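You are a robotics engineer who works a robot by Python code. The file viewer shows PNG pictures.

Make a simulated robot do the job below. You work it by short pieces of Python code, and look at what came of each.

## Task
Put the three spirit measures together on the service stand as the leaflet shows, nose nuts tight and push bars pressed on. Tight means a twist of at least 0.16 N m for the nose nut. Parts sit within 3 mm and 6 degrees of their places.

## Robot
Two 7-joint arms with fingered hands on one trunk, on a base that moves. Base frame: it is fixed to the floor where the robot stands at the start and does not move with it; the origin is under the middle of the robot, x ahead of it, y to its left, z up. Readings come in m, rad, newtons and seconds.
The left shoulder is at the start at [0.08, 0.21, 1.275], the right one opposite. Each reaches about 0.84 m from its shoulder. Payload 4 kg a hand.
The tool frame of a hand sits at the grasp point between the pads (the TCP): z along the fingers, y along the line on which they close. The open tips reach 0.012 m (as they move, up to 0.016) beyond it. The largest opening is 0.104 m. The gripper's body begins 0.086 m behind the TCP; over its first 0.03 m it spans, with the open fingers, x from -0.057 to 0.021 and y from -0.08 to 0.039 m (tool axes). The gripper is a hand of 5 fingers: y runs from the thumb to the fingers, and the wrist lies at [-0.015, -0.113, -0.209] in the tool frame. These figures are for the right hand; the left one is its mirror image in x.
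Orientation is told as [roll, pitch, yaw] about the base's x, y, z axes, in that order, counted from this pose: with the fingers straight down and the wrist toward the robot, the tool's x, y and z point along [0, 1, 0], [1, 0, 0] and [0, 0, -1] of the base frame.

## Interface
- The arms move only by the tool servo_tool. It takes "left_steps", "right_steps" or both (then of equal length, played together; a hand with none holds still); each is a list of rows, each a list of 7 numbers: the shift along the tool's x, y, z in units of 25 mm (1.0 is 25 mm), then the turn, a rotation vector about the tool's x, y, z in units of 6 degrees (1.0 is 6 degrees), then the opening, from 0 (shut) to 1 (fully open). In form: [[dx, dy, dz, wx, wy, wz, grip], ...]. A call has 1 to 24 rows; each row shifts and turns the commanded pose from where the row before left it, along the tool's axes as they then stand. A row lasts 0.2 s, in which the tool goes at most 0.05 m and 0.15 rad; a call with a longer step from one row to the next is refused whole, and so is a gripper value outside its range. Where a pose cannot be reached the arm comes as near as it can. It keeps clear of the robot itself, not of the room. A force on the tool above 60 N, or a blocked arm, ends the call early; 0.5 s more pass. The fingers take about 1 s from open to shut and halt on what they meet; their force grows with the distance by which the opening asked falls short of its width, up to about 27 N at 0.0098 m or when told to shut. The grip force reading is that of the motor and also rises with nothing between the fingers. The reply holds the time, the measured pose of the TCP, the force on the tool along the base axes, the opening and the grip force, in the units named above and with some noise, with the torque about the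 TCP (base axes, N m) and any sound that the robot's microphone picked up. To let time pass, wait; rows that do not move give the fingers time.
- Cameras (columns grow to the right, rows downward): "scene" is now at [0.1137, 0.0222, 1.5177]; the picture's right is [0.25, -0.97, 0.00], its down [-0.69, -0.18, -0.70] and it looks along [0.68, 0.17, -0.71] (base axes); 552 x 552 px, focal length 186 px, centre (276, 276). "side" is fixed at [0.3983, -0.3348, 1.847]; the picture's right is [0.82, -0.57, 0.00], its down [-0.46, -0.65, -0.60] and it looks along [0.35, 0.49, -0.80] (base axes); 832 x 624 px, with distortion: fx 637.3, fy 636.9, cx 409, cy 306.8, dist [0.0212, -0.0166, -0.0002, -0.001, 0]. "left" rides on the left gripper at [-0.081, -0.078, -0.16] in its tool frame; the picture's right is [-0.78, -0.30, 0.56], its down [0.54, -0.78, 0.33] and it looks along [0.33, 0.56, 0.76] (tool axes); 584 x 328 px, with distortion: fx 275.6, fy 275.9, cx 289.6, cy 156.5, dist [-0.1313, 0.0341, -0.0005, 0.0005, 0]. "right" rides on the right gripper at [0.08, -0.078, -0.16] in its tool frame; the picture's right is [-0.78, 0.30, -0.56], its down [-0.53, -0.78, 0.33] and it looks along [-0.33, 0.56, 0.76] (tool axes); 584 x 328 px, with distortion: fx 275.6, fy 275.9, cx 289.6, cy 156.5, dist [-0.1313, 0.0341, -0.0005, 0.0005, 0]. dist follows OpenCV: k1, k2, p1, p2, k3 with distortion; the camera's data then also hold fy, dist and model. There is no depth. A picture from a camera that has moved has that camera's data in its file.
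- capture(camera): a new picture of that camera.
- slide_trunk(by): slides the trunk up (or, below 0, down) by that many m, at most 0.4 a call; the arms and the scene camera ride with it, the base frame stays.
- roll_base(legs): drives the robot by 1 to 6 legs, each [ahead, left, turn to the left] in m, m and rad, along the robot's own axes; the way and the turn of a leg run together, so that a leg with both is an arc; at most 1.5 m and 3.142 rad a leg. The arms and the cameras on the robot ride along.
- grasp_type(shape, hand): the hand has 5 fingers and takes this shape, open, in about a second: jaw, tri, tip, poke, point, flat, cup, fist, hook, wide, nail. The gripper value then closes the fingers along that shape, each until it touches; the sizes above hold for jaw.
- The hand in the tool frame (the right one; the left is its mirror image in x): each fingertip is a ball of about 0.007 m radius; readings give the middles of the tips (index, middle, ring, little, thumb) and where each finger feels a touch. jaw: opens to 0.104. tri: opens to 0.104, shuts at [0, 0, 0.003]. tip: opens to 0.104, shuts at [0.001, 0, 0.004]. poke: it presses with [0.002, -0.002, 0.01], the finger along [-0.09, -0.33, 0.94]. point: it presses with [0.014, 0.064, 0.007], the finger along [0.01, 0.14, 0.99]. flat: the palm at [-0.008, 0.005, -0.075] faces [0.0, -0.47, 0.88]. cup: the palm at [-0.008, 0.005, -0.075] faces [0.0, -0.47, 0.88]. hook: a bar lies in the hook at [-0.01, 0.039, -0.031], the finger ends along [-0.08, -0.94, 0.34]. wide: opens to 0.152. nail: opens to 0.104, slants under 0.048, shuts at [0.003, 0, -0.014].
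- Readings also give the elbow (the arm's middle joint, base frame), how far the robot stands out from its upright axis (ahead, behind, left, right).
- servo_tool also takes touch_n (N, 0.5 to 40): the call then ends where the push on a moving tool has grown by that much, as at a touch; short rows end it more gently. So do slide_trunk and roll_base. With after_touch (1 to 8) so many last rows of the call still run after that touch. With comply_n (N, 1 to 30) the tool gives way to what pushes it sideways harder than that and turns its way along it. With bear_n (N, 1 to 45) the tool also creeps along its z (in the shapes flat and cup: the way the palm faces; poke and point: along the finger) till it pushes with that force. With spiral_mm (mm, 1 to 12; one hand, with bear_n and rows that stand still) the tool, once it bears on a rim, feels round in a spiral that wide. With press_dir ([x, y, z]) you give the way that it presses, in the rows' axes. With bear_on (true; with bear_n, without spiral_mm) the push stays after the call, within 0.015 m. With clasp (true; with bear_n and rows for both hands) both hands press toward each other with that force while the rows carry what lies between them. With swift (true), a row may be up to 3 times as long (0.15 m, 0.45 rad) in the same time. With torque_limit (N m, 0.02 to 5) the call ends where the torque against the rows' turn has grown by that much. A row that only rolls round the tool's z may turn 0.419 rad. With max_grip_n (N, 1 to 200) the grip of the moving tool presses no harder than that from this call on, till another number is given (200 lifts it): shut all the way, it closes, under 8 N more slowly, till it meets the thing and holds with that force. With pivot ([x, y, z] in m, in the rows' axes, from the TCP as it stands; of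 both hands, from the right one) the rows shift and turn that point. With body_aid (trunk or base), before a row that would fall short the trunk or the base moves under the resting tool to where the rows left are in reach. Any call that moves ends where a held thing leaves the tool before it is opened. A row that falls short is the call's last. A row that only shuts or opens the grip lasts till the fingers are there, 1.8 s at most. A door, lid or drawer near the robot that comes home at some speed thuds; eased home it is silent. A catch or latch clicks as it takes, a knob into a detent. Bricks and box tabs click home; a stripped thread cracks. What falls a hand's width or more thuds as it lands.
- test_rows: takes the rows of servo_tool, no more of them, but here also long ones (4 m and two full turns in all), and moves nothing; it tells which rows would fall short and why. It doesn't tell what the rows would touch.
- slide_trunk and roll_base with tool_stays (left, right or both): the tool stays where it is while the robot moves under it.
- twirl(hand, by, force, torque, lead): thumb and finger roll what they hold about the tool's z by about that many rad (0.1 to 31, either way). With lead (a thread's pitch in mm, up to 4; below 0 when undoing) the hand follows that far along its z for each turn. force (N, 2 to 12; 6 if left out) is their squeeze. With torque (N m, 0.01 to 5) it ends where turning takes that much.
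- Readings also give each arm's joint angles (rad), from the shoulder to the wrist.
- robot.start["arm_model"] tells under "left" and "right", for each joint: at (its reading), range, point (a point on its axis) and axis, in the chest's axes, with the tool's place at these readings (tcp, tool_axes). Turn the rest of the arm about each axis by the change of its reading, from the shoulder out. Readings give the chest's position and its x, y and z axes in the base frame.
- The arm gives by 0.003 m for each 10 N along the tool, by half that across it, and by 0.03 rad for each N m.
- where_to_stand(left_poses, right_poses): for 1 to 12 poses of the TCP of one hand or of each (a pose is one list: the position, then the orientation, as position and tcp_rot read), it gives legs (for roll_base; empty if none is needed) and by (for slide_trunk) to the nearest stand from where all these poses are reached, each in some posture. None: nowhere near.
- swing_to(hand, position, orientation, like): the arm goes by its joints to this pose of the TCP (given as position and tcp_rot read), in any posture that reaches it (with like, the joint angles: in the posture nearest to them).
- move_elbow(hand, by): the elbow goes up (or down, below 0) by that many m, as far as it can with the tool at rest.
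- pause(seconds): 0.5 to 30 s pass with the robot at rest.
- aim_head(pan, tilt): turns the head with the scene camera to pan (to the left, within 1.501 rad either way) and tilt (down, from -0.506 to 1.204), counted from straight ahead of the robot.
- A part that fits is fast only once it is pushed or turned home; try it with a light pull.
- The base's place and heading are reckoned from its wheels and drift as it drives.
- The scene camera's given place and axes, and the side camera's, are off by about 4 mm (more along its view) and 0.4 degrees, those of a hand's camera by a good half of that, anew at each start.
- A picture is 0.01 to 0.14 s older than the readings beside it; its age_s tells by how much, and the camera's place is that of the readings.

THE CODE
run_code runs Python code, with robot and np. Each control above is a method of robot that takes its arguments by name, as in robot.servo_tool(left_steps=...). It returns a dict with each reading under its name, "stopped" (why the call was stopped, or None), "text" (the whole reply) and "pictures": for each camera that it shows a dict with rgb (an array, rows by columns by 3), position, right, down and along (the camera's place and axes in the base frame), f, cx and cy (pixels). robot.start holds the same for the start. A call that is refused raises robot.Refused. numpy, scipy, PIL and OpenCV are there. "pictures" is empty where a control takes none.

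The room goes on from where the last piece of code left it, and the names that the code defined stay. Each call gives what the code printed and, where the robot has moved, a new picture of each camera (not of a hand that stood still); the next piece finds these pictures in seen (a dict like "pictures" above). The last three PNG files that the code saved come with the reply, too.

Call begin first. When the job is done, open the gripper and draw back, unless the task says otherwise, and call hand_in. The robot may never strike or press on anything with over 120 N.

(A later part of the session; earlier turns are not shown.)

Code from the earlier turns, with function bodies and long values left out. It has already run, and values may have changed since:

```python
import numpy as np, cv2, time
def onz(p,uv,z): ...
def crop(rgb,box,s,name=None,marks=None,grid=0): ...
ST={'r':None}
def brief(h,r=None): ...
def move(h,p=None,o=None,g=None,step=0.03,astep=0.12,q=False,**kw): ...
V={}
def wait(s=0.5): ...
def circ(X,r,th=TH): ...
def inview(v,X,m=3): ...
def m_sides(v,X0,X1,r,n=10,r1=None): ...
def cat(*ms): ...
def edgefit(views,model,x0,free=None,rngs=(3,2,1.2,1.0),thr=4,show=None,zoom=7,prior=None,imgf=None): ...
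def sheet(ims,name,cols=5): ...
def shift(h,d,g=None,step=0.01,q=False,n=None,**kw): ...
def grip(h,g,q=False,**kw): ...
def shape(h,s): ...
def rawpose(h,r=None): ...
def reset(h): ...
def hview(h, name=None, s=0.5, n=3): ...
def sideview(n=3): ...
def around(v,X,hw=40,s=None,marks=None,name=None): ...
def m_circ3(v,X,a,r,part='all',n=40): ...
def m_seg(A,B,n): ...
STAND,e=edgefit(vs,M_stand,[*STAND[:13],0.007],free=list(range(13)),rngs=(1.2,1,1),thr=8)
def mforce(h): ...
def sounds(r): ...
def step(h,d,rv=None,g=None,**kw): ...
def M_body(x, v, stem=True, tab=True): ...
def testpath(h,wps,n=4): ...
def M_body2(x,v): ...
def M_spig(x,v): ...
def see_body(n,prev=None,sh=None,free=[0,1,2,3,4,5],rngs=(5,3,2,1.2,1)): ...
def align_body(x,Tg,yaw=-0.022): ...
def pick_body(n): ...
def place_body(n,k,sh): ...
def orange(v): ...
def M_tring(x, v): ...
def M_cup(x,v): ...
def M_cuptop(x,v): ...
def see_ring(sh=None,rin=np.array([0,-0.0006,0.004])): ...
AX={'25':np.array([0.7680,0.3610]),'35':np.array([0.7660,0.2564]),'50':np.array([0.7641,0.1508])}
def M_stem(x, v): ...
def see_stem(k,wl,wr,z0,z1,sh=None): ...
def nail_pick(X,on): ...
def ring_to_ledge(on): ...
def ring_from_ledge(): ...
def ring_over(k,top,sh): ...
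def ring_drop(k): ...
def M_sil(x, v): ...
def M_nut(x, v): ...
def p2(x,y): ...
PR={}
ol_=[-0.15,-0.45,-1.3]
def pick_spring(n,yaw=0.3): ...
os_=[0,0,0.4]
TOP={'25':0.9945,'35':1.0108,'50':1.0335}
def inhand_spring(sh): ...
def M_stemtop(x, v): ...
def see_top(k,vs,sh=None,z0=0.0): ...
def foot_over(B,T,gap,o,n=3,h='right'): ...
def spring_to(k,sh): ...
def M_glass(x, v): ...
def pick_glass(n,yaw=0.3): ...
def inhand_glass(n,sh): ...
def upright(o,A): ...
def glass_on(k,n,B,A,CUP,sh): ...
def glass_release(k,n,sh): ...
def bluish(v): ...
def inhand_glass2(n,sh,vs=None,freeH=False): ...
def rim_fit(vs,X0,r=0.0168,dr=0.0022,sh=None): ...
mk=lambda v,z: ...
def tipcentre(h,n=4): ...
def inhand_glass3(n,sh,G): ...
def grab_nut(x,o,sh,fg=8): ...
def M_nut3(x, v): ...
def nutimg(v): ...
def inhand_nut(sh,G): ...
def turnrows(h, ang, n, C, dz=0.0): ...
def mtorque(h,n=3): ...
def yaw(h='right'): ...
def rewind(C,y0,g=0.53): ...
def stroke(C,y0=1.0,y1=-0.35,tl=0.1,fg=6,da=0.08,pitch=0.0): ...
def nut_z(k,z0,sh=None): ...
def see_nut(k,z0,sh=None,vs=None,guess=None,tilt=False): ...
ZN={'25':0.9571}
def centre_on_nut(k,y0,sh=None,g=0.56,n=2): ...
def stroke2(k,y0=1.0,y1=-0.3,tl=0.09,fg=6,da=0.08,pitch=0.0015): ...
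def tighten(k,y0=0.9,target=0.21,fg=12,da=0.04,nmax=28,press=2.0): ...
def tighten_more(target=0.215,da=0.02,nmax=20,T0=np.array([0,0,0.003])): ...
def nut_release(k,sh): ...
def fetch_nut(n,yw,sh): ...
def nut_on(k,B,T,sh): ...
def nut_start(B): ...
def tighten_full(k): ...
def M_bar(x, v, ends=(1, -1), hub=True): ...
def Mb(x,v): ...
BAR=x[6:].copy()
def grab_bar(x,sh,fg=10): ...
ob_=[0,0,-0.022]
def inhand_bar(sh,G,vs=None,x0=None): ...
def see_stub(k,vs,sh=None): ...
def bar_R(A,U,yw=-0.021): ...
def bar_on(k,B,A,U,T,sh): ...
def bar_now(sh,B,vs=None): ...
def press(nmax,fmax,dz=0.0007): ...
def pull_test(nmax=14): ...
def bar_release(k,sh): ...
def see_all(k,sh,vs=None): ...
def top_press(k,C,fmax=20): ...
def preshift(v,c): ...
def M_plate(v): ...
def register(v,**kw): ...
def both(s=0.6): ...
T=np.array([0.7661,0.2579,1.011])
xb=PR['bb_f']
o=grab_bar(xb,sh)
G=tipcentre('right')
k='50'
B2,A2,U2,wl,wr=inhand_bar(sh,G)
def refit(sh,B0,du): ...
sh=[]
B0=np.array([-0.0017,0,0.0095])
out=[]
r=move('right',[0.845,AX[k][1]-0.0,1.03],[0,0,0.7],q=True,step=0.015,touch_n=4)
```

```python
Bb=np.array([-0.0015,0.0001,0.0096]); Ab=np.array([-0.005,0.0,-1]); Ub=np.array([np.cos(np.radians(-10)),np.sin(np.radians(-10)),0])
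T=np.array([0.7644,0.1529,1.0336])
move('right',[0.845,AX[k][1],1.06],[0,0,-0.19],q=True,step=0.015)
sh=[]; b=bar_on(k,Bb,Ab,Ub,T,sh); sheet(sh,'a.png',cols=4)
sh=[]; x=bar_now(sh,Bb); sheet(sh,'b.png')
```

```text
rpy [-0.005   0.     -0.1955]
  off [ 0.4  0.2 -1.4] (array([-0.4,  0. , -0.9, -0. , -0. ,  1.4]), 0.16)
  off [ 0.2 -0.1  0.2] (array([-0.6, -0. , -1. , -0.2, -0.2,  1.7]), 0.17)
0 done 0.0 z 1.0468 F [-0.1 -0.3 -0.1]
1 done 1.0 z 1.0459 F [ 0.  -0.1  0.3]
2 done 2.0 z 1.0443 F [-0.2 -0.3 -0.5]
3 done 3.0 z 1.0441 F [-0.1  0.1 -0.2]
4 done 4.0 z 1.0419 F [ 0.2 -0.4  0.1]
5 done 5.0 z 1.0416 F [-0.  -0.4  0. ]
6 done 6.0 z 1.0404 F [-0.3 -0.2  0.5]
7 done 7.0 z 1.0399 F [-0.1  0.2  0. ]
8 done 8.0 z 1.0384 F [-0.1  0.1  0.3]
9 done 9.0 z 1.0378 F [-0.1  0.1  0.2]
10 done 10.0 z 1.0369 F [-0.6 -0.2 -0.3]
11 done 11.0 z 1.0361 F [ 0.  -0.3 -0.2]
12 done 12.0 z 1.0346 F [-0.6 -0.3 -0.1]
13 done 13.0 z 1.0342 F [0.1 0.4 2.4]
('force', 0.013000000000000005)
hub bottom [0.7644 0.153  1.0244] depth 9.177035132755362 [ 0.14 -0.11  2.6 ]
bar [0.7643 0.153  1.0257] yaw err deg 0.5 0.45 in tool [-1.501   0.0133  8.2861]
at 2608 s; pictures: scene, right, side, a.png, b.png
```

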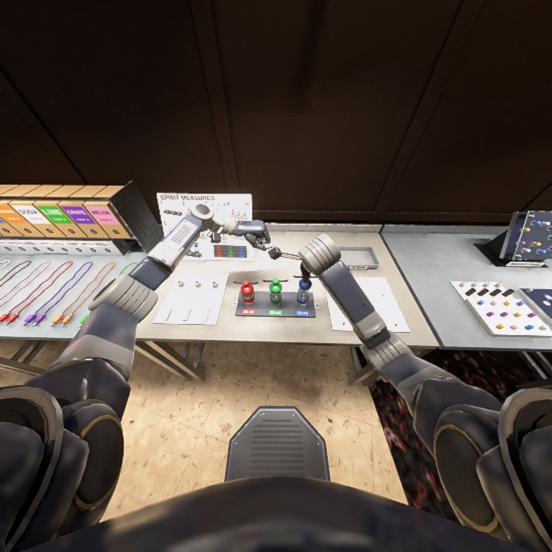

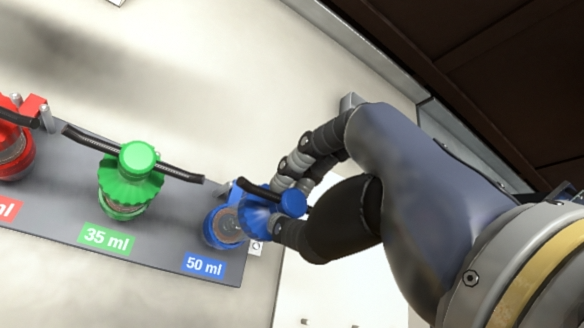

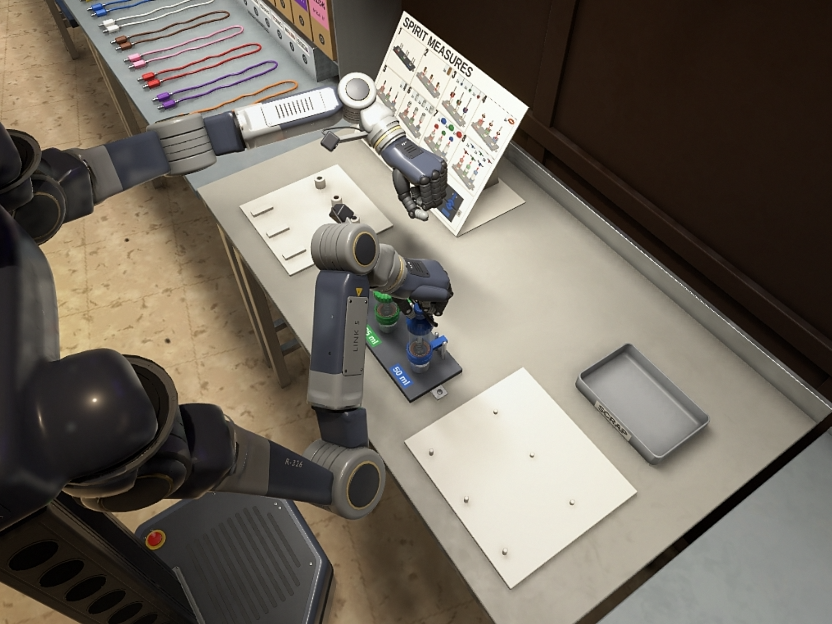

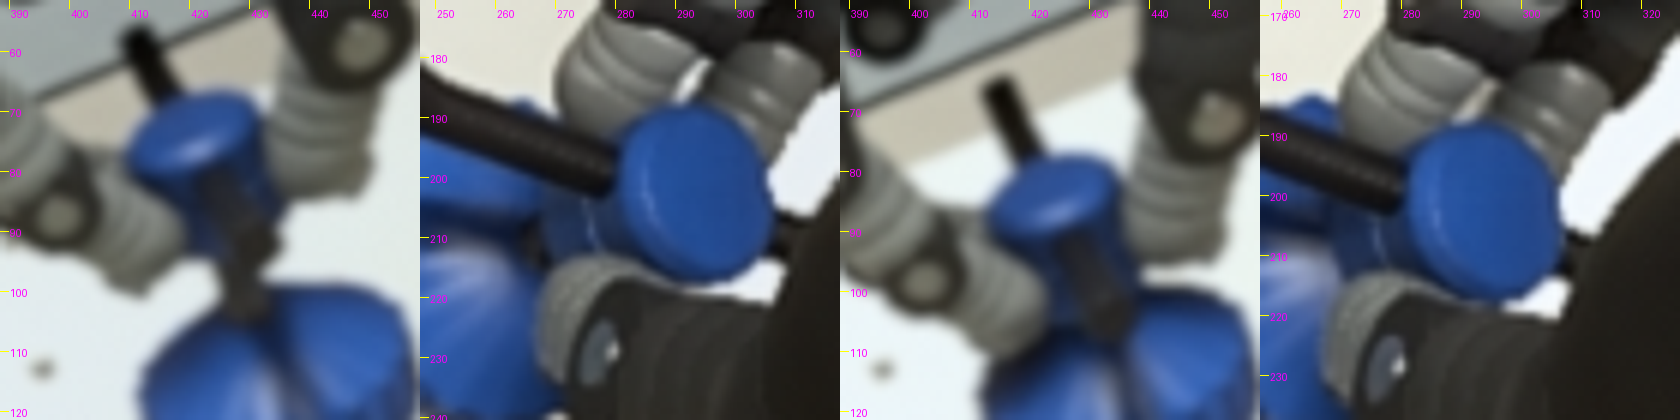

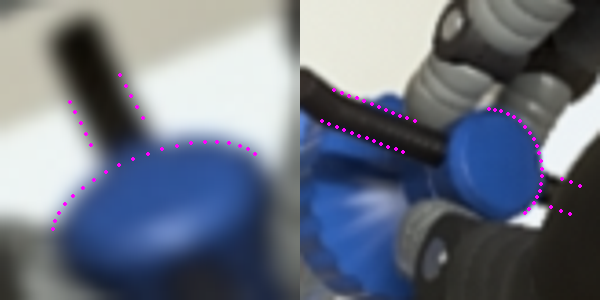

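```python
press(6,7)
```

```text
0 z 1.0343 F [0.3 0.1 2.7] T [0.04, 0.0, -0.03] w 0.0154 touch z [[0.0065, 0.007, 0.0034], [-0.0086, 0.0101, 0.0018], None, None, [-0.0019, -0.0093, 0.002]] []
1 z 1.0325 F [0.  0.  3.8] T [-0.02, -0.01, 0.0] w 0.0156 touch z [[0.0044, 0.0074, 0.0029], [-0.0081, 0.0102, 0.0021], None, None, [-0.0011, -0.0099, 0.0024]] []
2 z 1.0341 F [0.2 0.6 5.4] T [-0.01, 0.01, -0.01] w 0.0157 touch z [[0.0056, 0.0072, 0.0035], [-0.0075, 0.0106, 0.0018], None, None, [-0.0014, -0.0094, 0.0019]] []
3 z 1.0338 F [0.2 0.5 5.9] T [0.01, 0.01, -0.01] w 0.0158 touch z [[0.0062, 0.0073, 0.0021], [-0.0079, 0.01, 0.002], None, None, [-0.0011, -0.0095, 0.0022]] []
4 z 1.0330 F [-0.1 -0.   7.7] T [0.02, 0.02, 0.03] w 0.0159 touch z [[0.0057, 0.0073, 0.003], [-0.0081, 0.0104, 0.0019], None, None, [-0.0008, -0.0108, 0.002]] []
at 2613 s; pictures: scene, side
```

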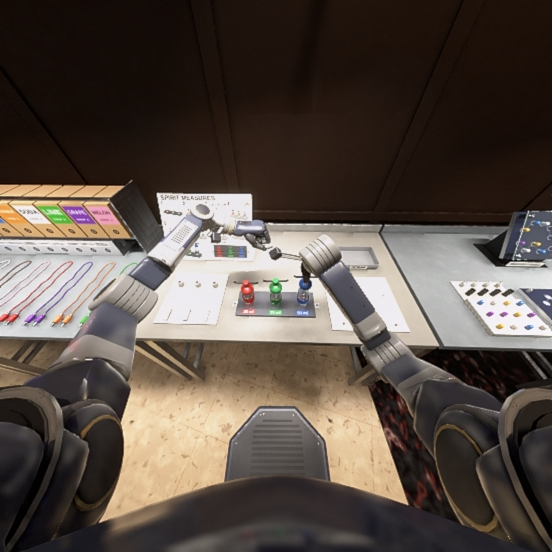

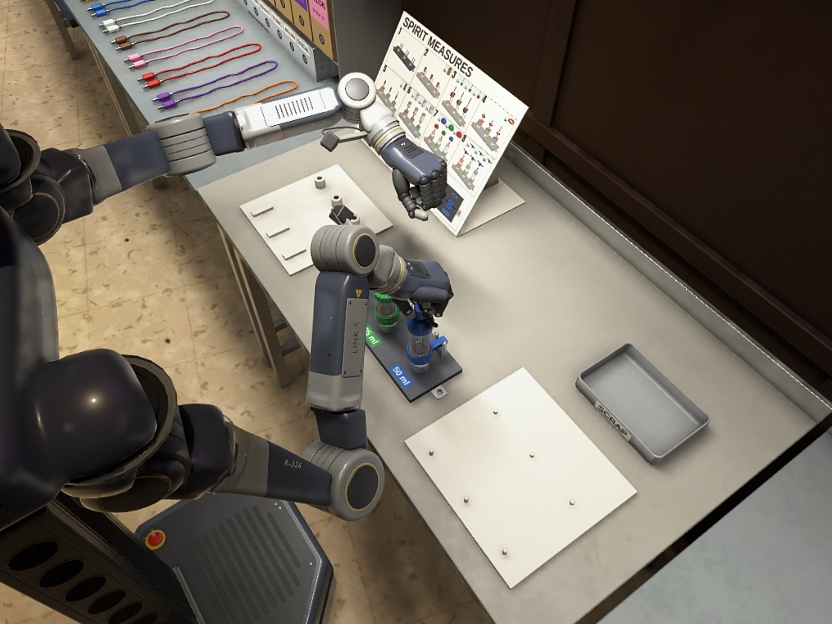

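```python
_wait=wait
def wait(s=0.5):
    r=_wait(s); sd=sounds(r)
    if sd: print('   >> (pause)',sd)
    return r
pull_test()
```

```text
up 0 z 1.0332 [-0.02 -0.15  6.08]
up 1 z 1.0341 [-0.22  0.08  4.28]
up 2 z 1.0336 [0.36 0.11 3.98]
up 3 z 1.0339 [0.42 0.12 2.9 ]
up 4 z 1.0343 [0.18 0.04 0.76]
up 5 z 1.0346 [ 0.26  0.02 -0.46]
up 6 z 1.0361 [ 0.29  0.01 -0.88]
up 7 z 1.0363 [ 0.02 -0.22 -1.4 ]
up 8 z 1.0363 [ 0.24 -0.08 -1.39]
dn 0 z 1.0363 [ 0.75 -0.13 -1.4 ]
dn 1 z 1.0354 [ 0.38 -0.04 -1.03]
dn 2 z 1.0352 [ 0.54 -0.32  0.61]
dn 3 z 1.0352 [ 0.11 -0.31  0.97]
dn 4 z 1.0352 [-0.04 -0.2   1.53]
at 2631 s; pictures: scene, side
```

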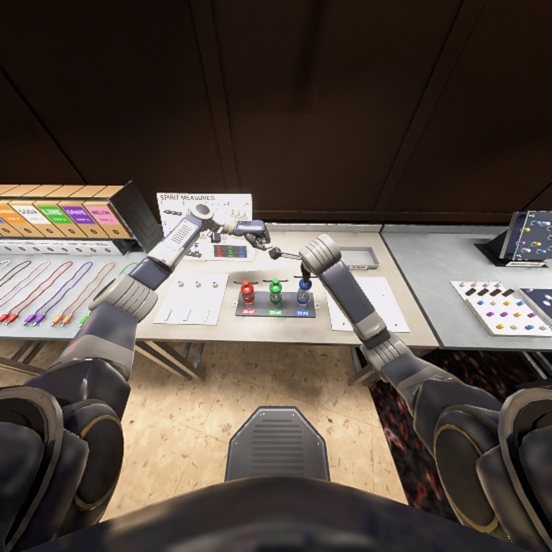

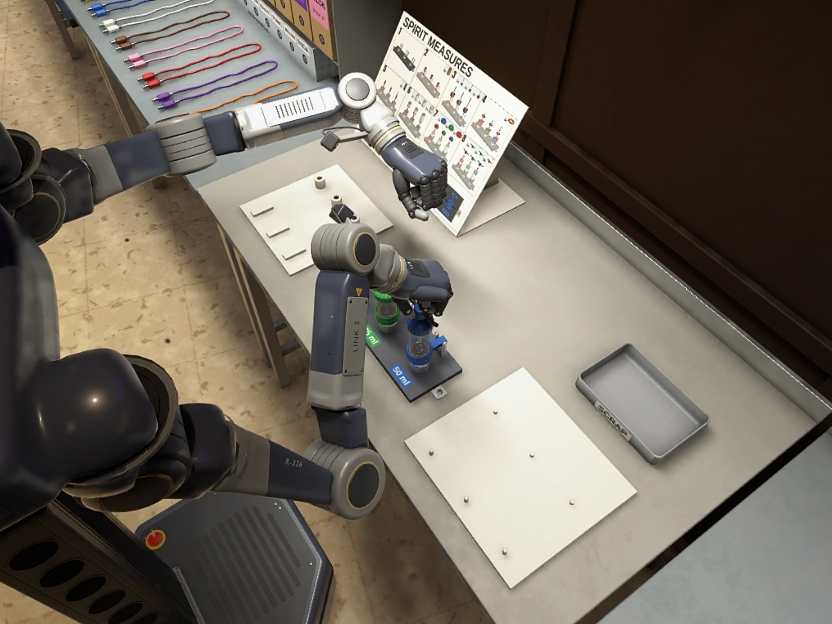

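```python
sh=[]; wl,wr=bar_release(k,sh); sheet(sh,'b.png',cols=6)
sheet([around(v,T-[0,0,0.04],80,s=4) for v in(wl,wr)]+[around(sideview(),T-[0,0,0.04],32,s=10)],'a.png')
```

```text
[]
bar [0.7632 0.1526 1.0259] yaw err deg 1.5 0.37
nut [0.7635 0.1526 0.9955] 0.44
cup [0.763  0.153  0.9266] 0.29 socket [0.7638 0.151  0.8908]
at 2638 s; pictures: scene, right, side, b.png, a.png
```

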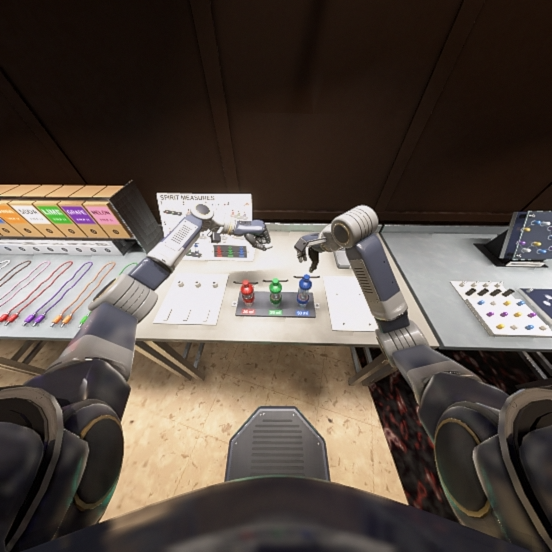

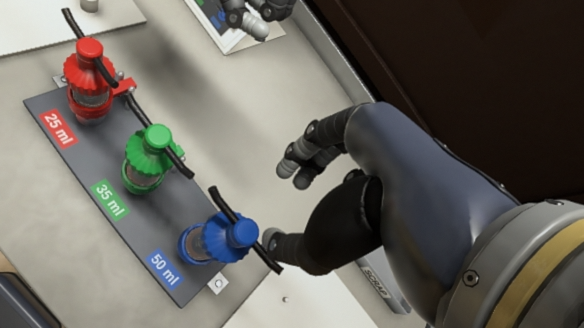

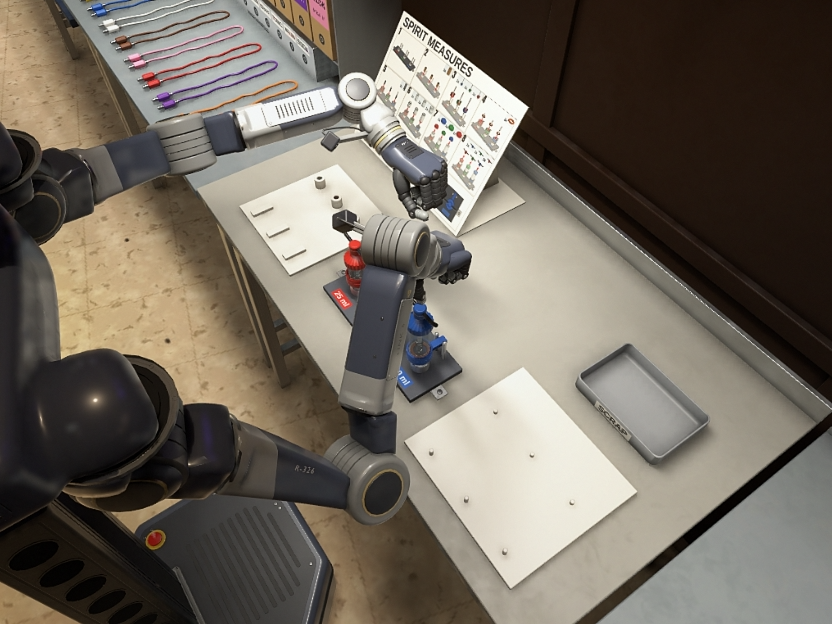

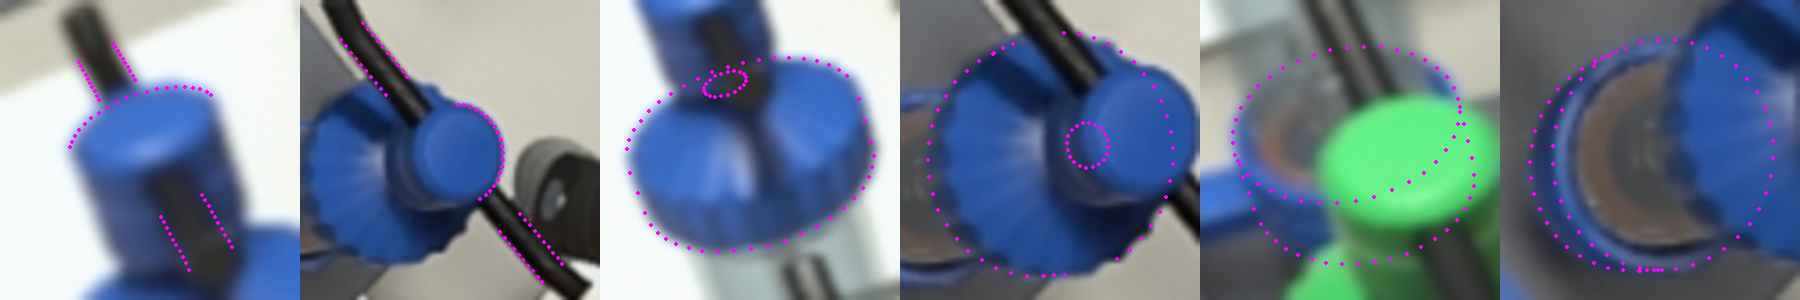

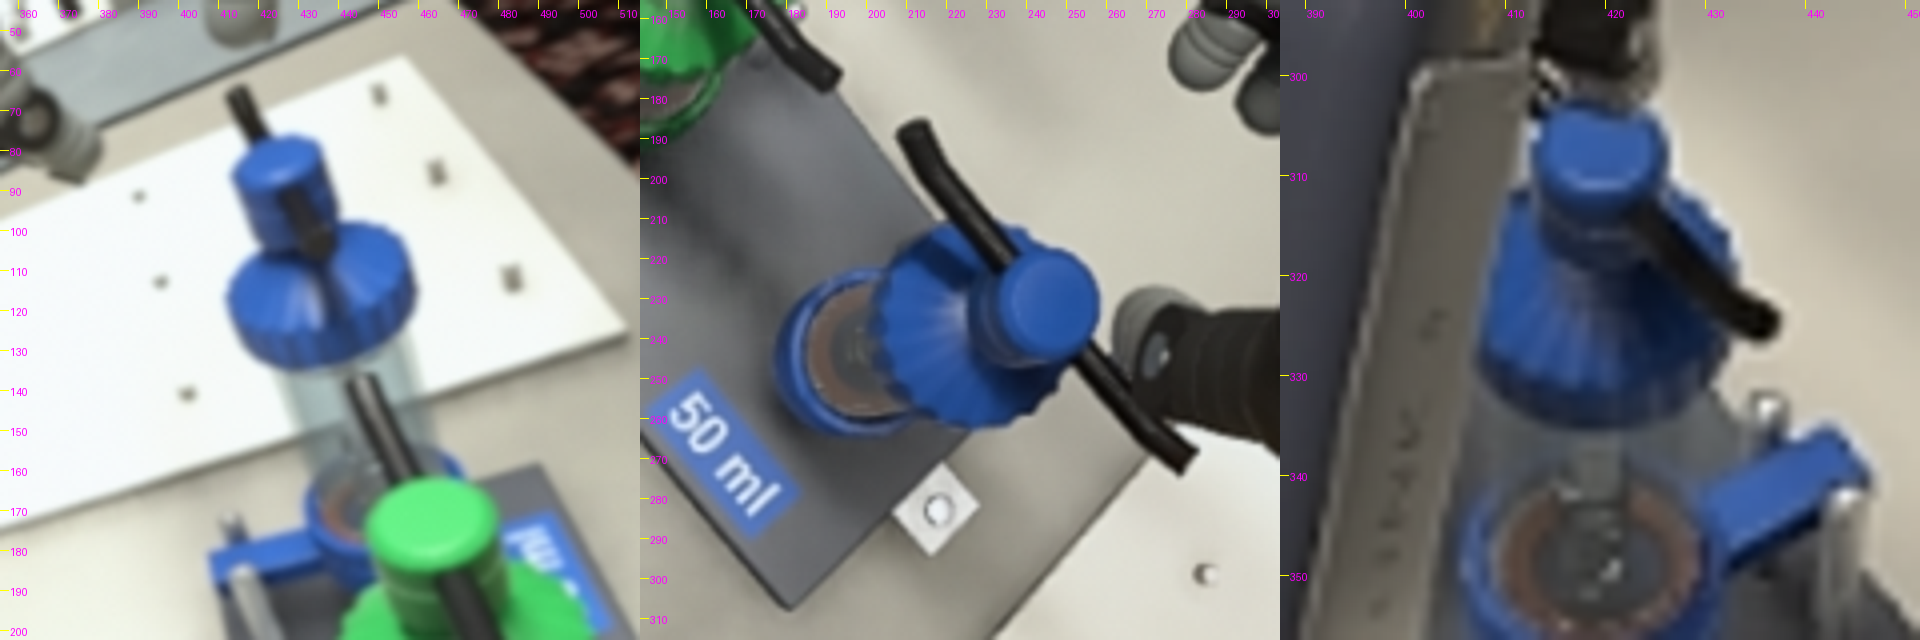

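```python
sv=sideview(); print('leaflet corner',onz(sv,(457,235),0.865))
r=move('left',[0.86,0.49,1.09],ol_,q=True,step=0.02); print(r['stopped'])
r=move('left',[0.84,0.58,1.10],ol_,q=True,step=0.02); print(r['stopped'])
def survey(tag):
    W=[]
    for p,yw in (((0.875,0.10,1.07),0.4),((0.875,0.19,1.07),0.6),((0.875,0.28,1.07),0.7),((0.86,0.30,1.08),0.2),((0.86,0.2,1.08),0.0),((0.86,0.09,1.08),0.0),((0.87,0.10,1.07),0.9)):
        r=move('right',p,[0,0,yw],q=True,step=0.02); assert not r['stopped']
        w=register(hview('right',s=0.8)); print(w['reg']); W.append(w)
    V[tag]=W; return W
move('right',[0.82,0.152,1.085],os_,q=True,step=0.015)
W=survey('s1')
sheet([crop(w,(0,0,330,328),1.5) for w in W],'a.png',cols=4)
```

```text
leaflet corner [1.0205 0.3708 0.865 ]
None
None
(array([ 0.1,  0. , -1.5, -0.8, -0.1, -2.3]), 0.26)
(array([-0.6, -1. , -1.4, -0.9,  0.8, -0.5]), 0.22)
(array([ 0.3,  0. , -1.5, -0.5, -0.3, -1.4]), 0.2)
(array([ 0.2,  0.4, -0.9, -0.1, -0.4, -1. ]), 0.19)
(array([-1.2, -0.6, -1.5, -3.6,  0.6,  2.5]), 0.18)
(array([-0.4,  0.5, -1.2,  0.1,  0.3,  2.1]), 0.21)
(array([-0.1, -0.1,  1. ,  2.7,  2.8, -1.1]), 0.27)
at 2661 s; pictures: scene, right, left, side, a.png
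```

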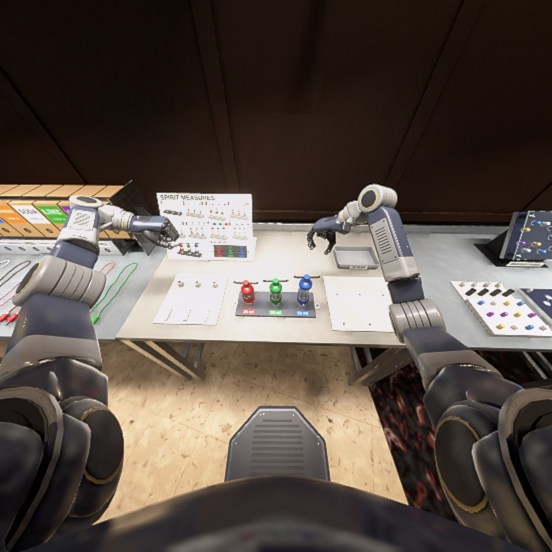

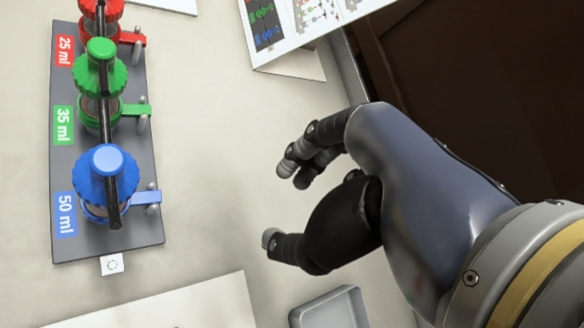

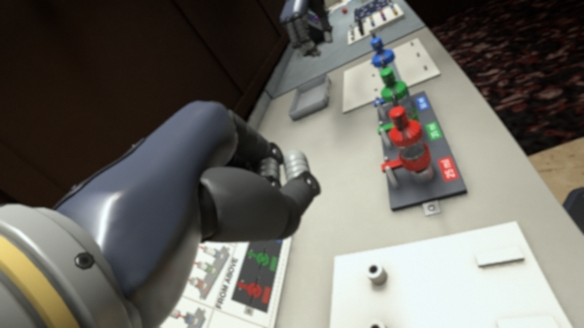

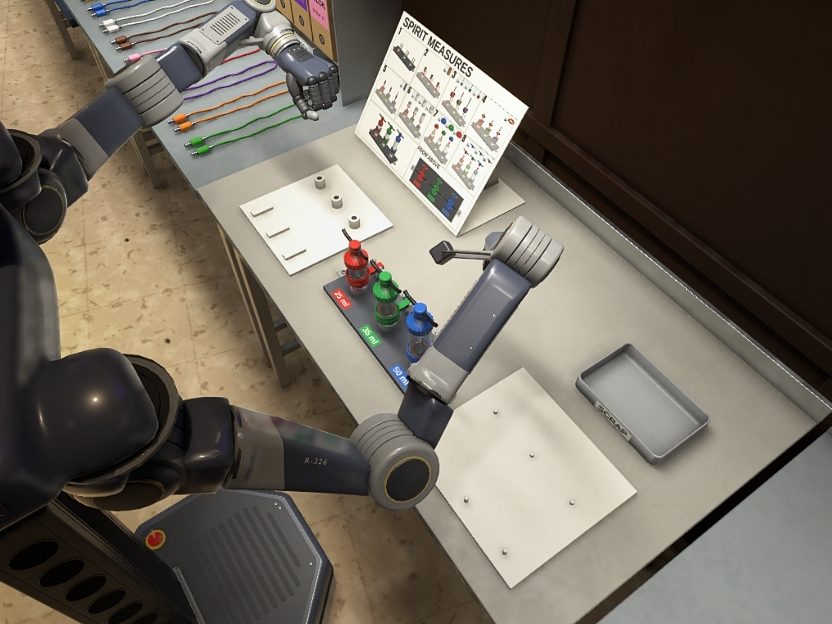

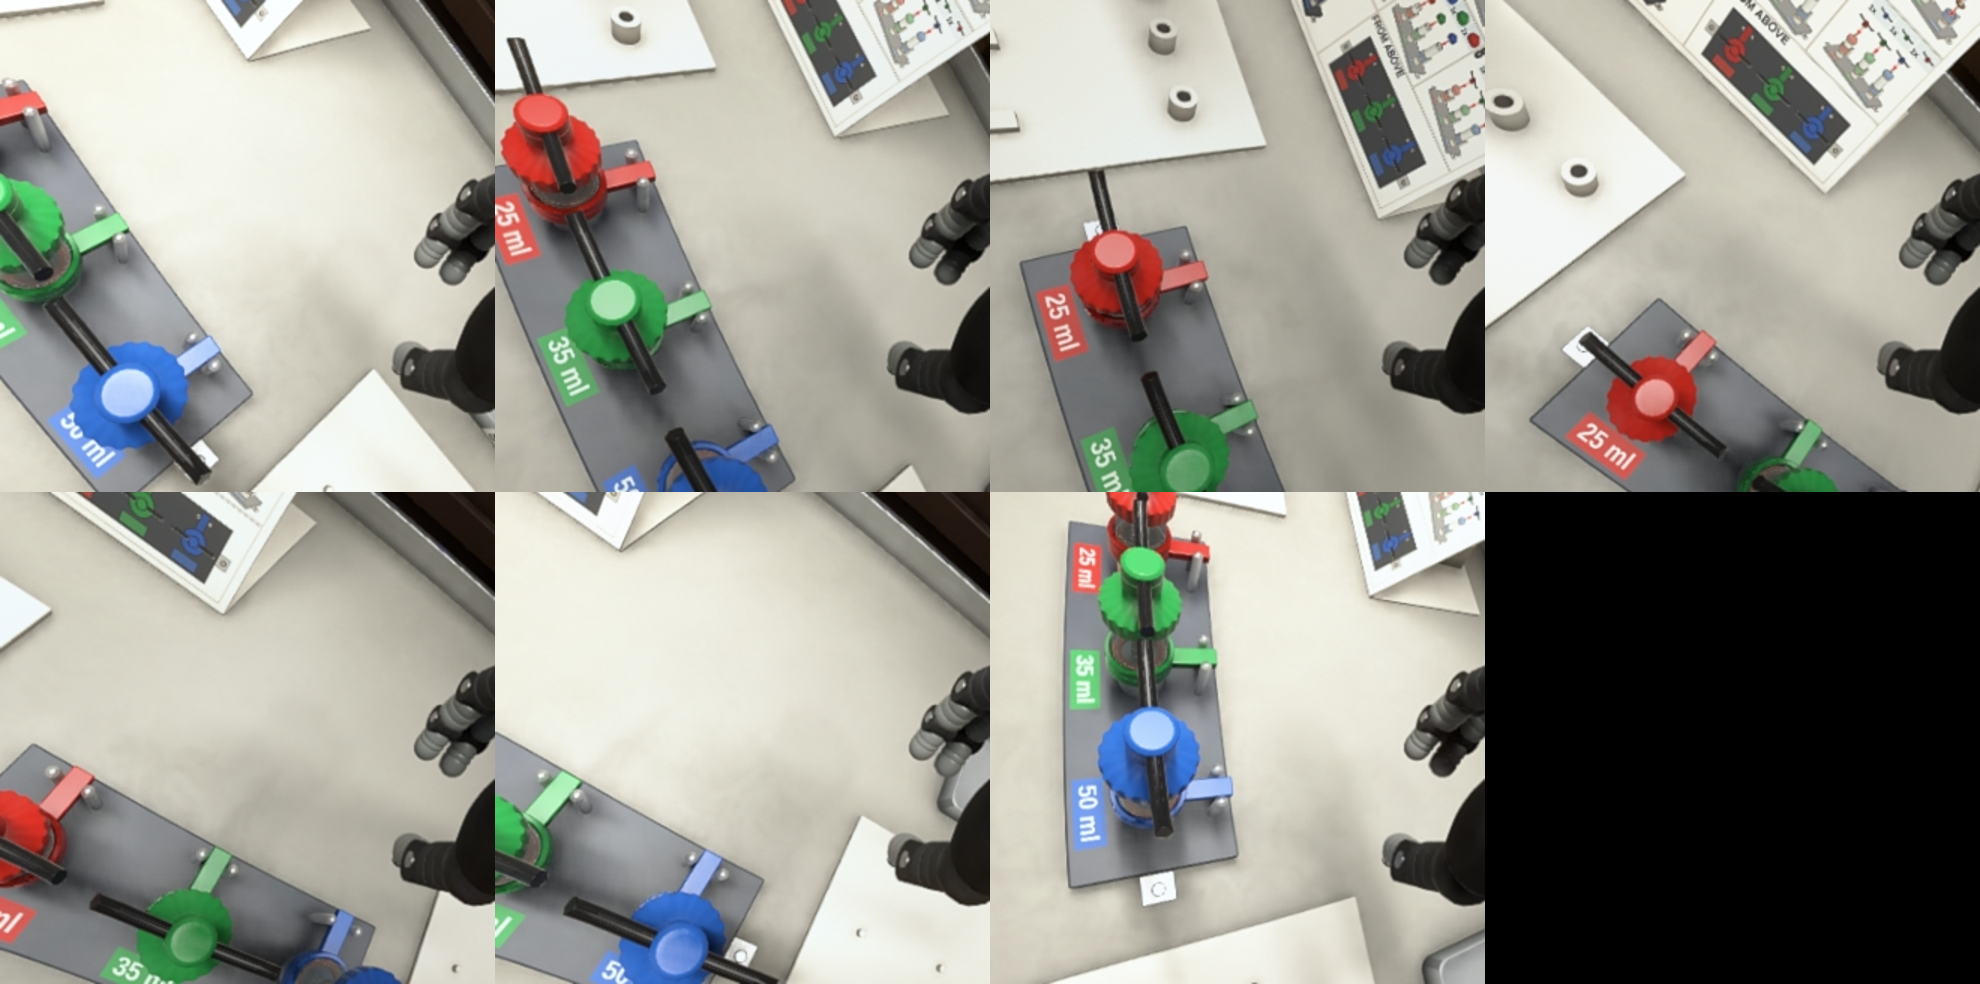

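```python
SY=STAND[2]*10
def nominal(k):
    j={'25':1,'35':0,'50':-1}[k]; return STAND[:2]+j*STAND[3]*np.array([-np.sin(SY),np.cos(SY)])
def measure_all(W,sh,ks=('25','35','50')):
    out={}
    for k in ks:
        N=nominal(k)
        vs=[w for w in W if inview(w,circ(np.r_[N,ZN[k]+0.013],0.024))]
        def Mn(x,v):
            b=np.array(x[:3]);a=np.array([0,0,1.])
            return cat(m_circ3(v,b+a*0.0132,a,0.0222,'back'),m_sides(v,b,b+a*0.0132,0.0222,n=3),m_circ3(v,b,a,0.0222,'front'))
        xn,en=edgefit(vs,Mn,[*N,ZN[k]],rngs=(4,3,2,1.5,1.2),thr=8,imgf=nutimg)
        vb=[w for w in W if inview(w,circ(np.r_[N,TOP[k]+0.005],0.015))]
        def Mb(x,v):
            b=np.array(x[:3]);a=np.array([0,0,1.]);u=np.array([np.cos(x[3]*10),np.sin(x[3]*10),0]);c=b+a*BAR[2]
            return cat(m_sides(v,c+u*0.016,c+u*0.037,0.0031,n=10),m_sides(v,c-u*0.016,c-u*0.037,0.0031,n=10))
        xb,eb=edgefit(vb,Mb,[xn[0],xn[1],TOP[k]-0.0085,(np.pi/2+SY)/10],free=[0,3],rngs=(4,3,2,1.2),thr=8,imgf=nutimg,show=sh if sh is not None and False else None)
        vt=[w for w in W if inview(w,circ(np.r_[N+[0.042,0],0.915],0.016))]
        def Mt(x,v):
            c=np.array([x[0],x[1],0.9255]);a=np.array([0,0,1.]);u=np.array([np.cos(x[2]*10),np.sin(x[2]*10),0]);w=np.cross(a,u);cam=np.array(v['position']);ms=[]
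            for sg in(1,-1):
                z=0.0107+(0.008 if (cam-c)@w*sg>0.0065 else 0)
                ms.append(m_seg(c-a*z+u*0.03+sg*w*x[3],c-a*z+u*0.0545+sg*w*x[3],10))
            ms.append(m_seg(c-a*0.0107+u*x[4]+w*0.0065,c-a*0.0107+u*x[4]-w*0.0065,4))
            return cat(*ms)
        s2=[]
        xt,et=edgefit(vt,Mt,[xn[0],xn[1],SY/10,0.0065,0.0545],free=[2,3,4],rngs=(3,2,1.2,1),thr=8,imgf=nutimg,show=s2)
        xt2,et2=edgefit(vt,Mt,xt,free=[1,2,3,4],rngs=(1.5,1.2,1),thr=8,imgf=nutimg)
        if sh is not None: sh+=s2[:4]
        print(k,'nut off mm',((xn[:2]-N)*1000).round(1),'z %.4f'%xn[2],en,len(vs),'| bar x off %.1f yaw %.1f'%((xb[0]-N[0])*1000,np.degrees(xb[3]*10-np.pi/2-SY)),eb,len(vb),
              '| tab yaw %.1f'%np.degrees(xt[2]*10-SY),(xt[3:]*1000).round(1),et,len(vt),'free: y off %.1f yaw %.1f'%((xt2[1]-N[1])*1000,np.degrees(xt2[2]*10-SY)))
        out[k]=(xn,xb,xt)
    return out
sh=[]; MS=measure_all(W,sh); sheet(sh,'a.png',cols=4)
```

```text
25 nut off mm [-0.2 -0.6] z 0.9594 0.52 2 | bar x off 0.1 yaw -1.4 0.37 3 | tab yaw 0.4 [ 7.1 54.9] 0.38 5 free: y off -0.2 yaw -0.2
35 nut off mm [-1.2 -0.6] z 0.9742 0.44 2 | bar x off -1.1 yaw 1.9 0.34 3 | tab yaw 0.7 [ 6.8 54.8] 0.38 7 free: y off 0.1 yaw -0.2
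50 nut off mm [-0.3  0.8] z 0.9994 0.57 2 | bar x off -0.6 yaw 1.7 0.43 2 | tab yaw -1.5 [ 7.1 54.2] 0.38 5 free: y off 0.7 yaw -1.4
at 2661 s; pictures: a.png
```

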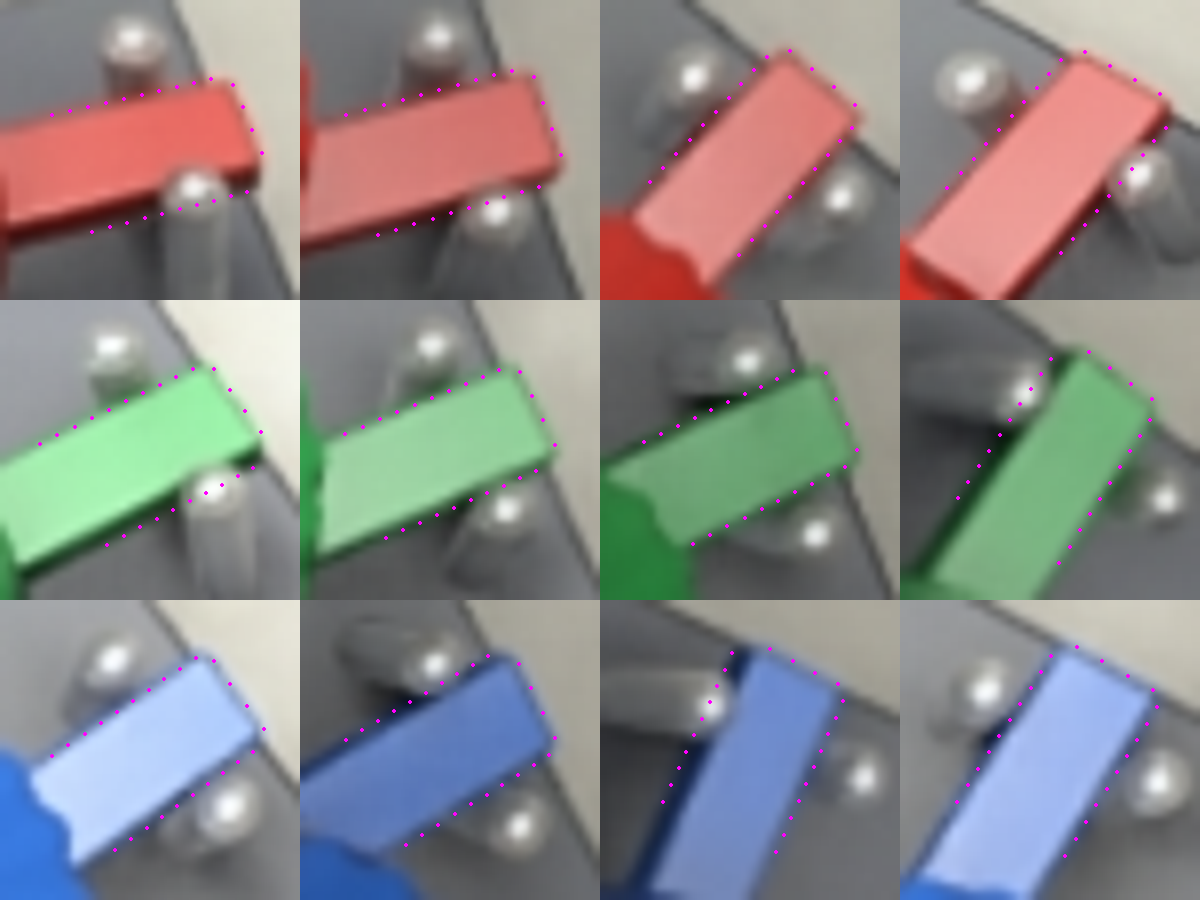

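```python
def top_press2(k,C,fmax=18):
    ztop=TOP[k]+0.011
    r=move('right',[C[0],C[1],1.09],ob_,g=0.0,q=True,max_grip_n=15,step=0.02); assert not r['stopped']
    move('right',[C[0],C[1],ztop+0.03],ob_,g=0.0,q=True,step=0.01); wait(1.0)
    tp=np.array(ST['r']['right_fingertips'])[[0,1,4]]; c=tp.mean(0); c[2]=0
    for i in range(2):
        w=register(hview('right')); d=np.r_[C[:2],0]-(w['tcp'][0]+w['tcp'][1]@c); d[2]=0; print('off',d*1000,w['reg']); shift('right',d*0.9,q=True)
    r=shift('right',[0,0,-0.014],step=0.003,touch_n=3,q=True); print(r['stopped'])
    for i in range(30):
        wait(0.5); F=mforce('right'); print(i,'z %.4f'%rawpose('right')[0][2],F.round(1))
        if F[2]>fmax or np.linalg.norm(F[:2])>3: break
        r=step('right',[0,0,-0.001])
    shift('right',[0,0,0.015],step=0.002,q=True); move('right',[C[0],C[1],1.09],ob_,step=0.01,q=True)
move('right',[0.83,0.14,1.09],ob_,q=True,step=0.02)
top_press2('50',[0.7634,0.1521])
top_press2('35',[0.7651,0.2557])
```

```text
off [0.528  3.8677 0.    ] (array([ 0.2, -1.6, -0.1, -0.1, -1.8, -0.1]), 0.21)
off [ 0.317 -0.27   0.   ] (array([ 0.1, -0.8, -0.3,  0.2, -2.3,  0.3]), 0.18)
None
0 z 1.0608 [-0.2  0.1 -0.1]
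1 z 1.0586 [0.  0.2 0.1]
2 z 1.0594 [0.1 0.4 0.1]
3 z 1.0571 [0.1 0.1 0. ]
4 z 1.0575 [ 0.5 -0.1 -0. ]
5 z 1.0557 [ 0.2 -0.3  0.1]
6 z 1.0565 [-0.4  0.2  1.7]
7 z 1.0560 [0.2 0.4 3. ]
8 z 1.0559 [0.  0.1 3.7]
9 z 1.0558 [-0.4  0.5  5.7]
10 z 1.0553 [0.1 0.1 7.5]
11 z 1.0552 [-0.1 -0.1  8.9]
12 z 1.0549 [ 0.   0.6 10.7]
13 z 1.0534 [-0.4  0.9 10.9]
14 z 1.0533 [-1.   0.7 12.6]
15 z 1.0541 [-0.6  0.4 16.8]
16 z 1.0541 [-0.8  0.5 18. ]
off [1.5765 1.1454 0.    ] (array([-0.3, -0.4, -1.6, -2.6,  0.2,  5.1]), 0.21)
off [0.4424 0.8103 0.    ] (array([-0.6, -0.8, -1.3, -2.3, -0.1,  3.9]), 0.2)
None
0 z 1.0371 [-0.   0.  -0.4]
1 z 1.0370 [-0.1 -0.2  0.1]
2 z 1.0357 [0.1 0.1 0. ]
3 z 1.0343 [-0.1 -0.5  0. ]
4 z 1.0326 [ 0.1  0.1 -0.1]
5 z 1.0333 [ 0.3 -0.1  0.2]
6 z 1.0329 [-0.3  0.   0.8]
7 z 1.0320 [-0.5  0.2  5.5]
8 z 1.0320 [-0.4 -0.1  5.1]
9 z 1.0319 [-0.1  0.4  7.6]
10 z 1.0318 [-0.5  0.3  8.9]
11 z 1.0318 [-0.6 -0.2 10.4]
12 z 1.0318 [-0.8 -0.1 12.5]
13 z 1.0318 [-0.3  0.  14.1]
14 z 1.0318 [-0.5  0.3 16.1]
15 z 1.0317 [-0.3  0.6 17.8]
16 z 1.0317 [-0.7  0.3 19.4]
at 2718 s; pictures: scene, right, side
```

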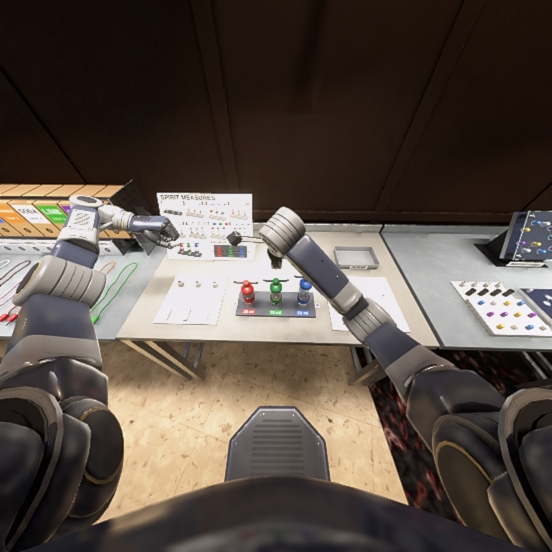

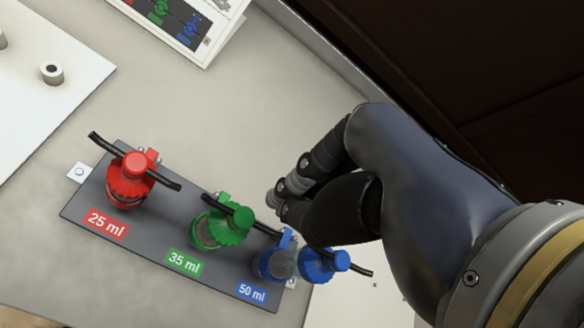

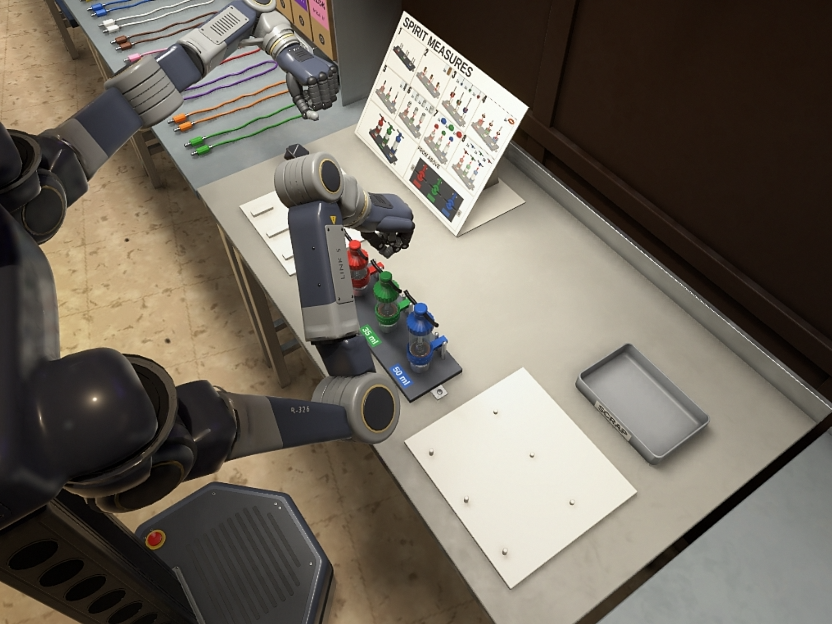

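```python
move('right',[0.84,0.15,1.09],os_,g=0.36,q=True,step=0.02)
W=survey('s2'); sh=[]; MS=measure_all(W,sh)
W2=[]
for p,o in (((0.70,0.19,1.09),[0,0,0.4]),):
    testpath('right',[((0.80,0.12,1.10),os_),(p,o)])
sv=sideview()
```

```text
(array([-0.3,  0. , -1.4,  1.8, -0.1, -1.2]), 0.26)
(array([-0.6, -0. , -1.8, -0.2,  0.7, -0.8]), 0.21)
(array([-0.4,  1.3, -0.9,  0.3,  0.6, -1.9]), 0.21)
(array([-0.8,  0.7, -1.5, -0.2,  0.6,  4.5]), 0.22)
(array([-1.1,  0.3, -2. , -0.2,  0.6,  0.2]), 0.2)
(array([-0.6,  0.7, -1.9,  0.4,  0.5,  1.7]), 0.23)
(array([ 0.8, -1.2,  0.2,  0.6,  0.4, -4.3]), 0.27)
25 nut off mm [-0.3 -0.6] z 0.9601 0.55 2 | bar x off 0.4 yaw -1.4 0.45 3 | tab yaw 0.4 [ 7.1 55.1] 0.34 5 free: y off -0.1 yaw -0.3
35 nut off mm [ 0.2 -0.9] z 0.9738 0.44 2 | bar x off 0.1 yaw 1.7 0.46 3 | tab yaw 0.5 [ 6.8 54.3] 0.41 7 free: y off -0.3 yaw -0.2
50 nut off mm [0.4 0.1] z 0.9991 0.56 2 | bar x off 0.2 yaw 2.0 0.42 2 | tab yaw -1.3 [ 7.2 54.2] 0.31 5 free: y off -0.1 yaw -1.1
every row is in reach
at 2737 s; pictures: scene, right, side
```

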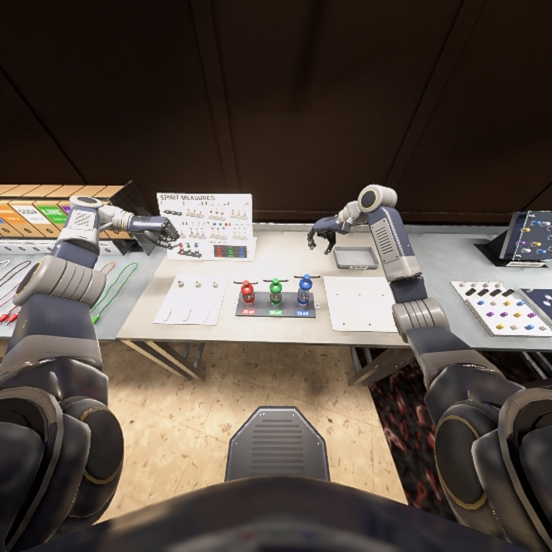

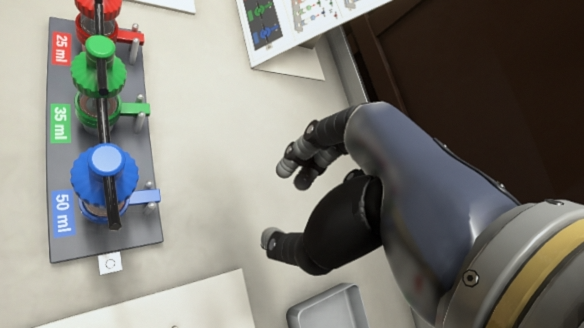

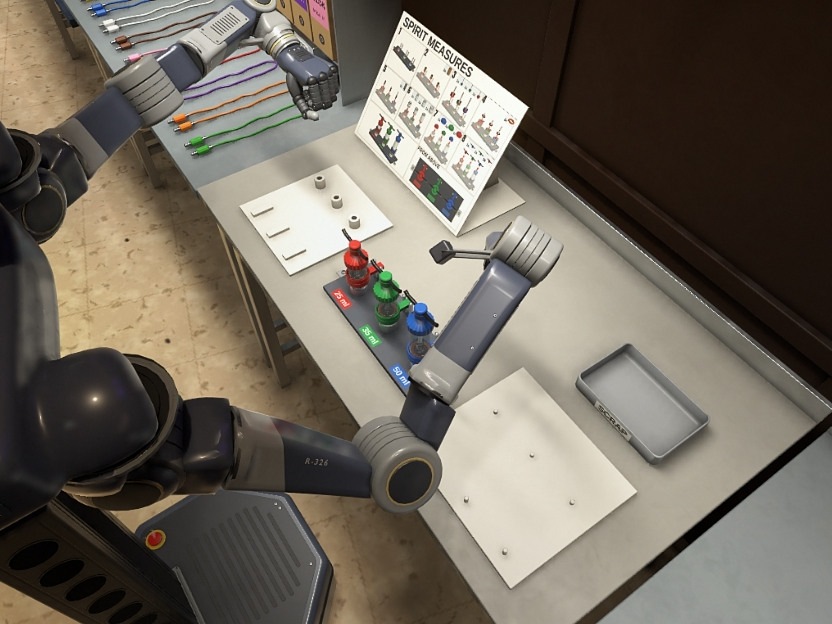

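```python
r=move('right',[0.83,-0.02,1.10],[0,0,0.8],q=True,step=0.02); assert not r['stopped']
testpath('right',[((0.72,-0.06,1.08),[0,0,0.9]),((0.70,-0.16,1.12),[0,0,0.4])])
r=move('right',[0.72,-0.04,1.04],[0,0,1.0],q=True,step=0.02); assert not r['stopped']
v=hview('right')
r=move('right',[0.72,-0.18,1.12],[0,0,0.4],q=True,step=0.02); print(r['stopped'])
shape('right','jaw'); reset('right')
testpath('left',[((0.76,0.62,1.12),[0,0,-0.6])])
r=move('left',[0.76,0.62,1.12],[0,0,-0.6],q=True,step=0.02); print(r['stopped'])
shape('left','jaw'); reset('left')
wait(3); brief('left'); brief('right')
sv=sideview()
sheet([crop(sv,(310,215,480,410),4.5),around(v,[0.766,0.24,0.95],90,s=4.5)],'a.png')
```

```text
every row is in reach
None
every row is in reach
None
left t 2751.8 p [0.7596, 0.6186, 1.1197] rot [0.001, -0.005, -0.603] F [-0.1, -0.2, 0.2] T [-0.02, 0.05, 0.0] w 0.0952 gf 0.1 stop None
    left_mean force: [-0.04, 0.07, 0.04]
right t 2751.8 p [0.7203, -0.1817, 1.1213] rot [0.004, 0.004, 0.403] F [0.2, -0.3, 0.1] T [0.03, -0.01, 0.02] w 0.0962 gf 0.1 stop None
    right_mean force: [-0.06, -0.12, 0.06]
at 2752 s; pictures: scene, right, left, side, a.png
```

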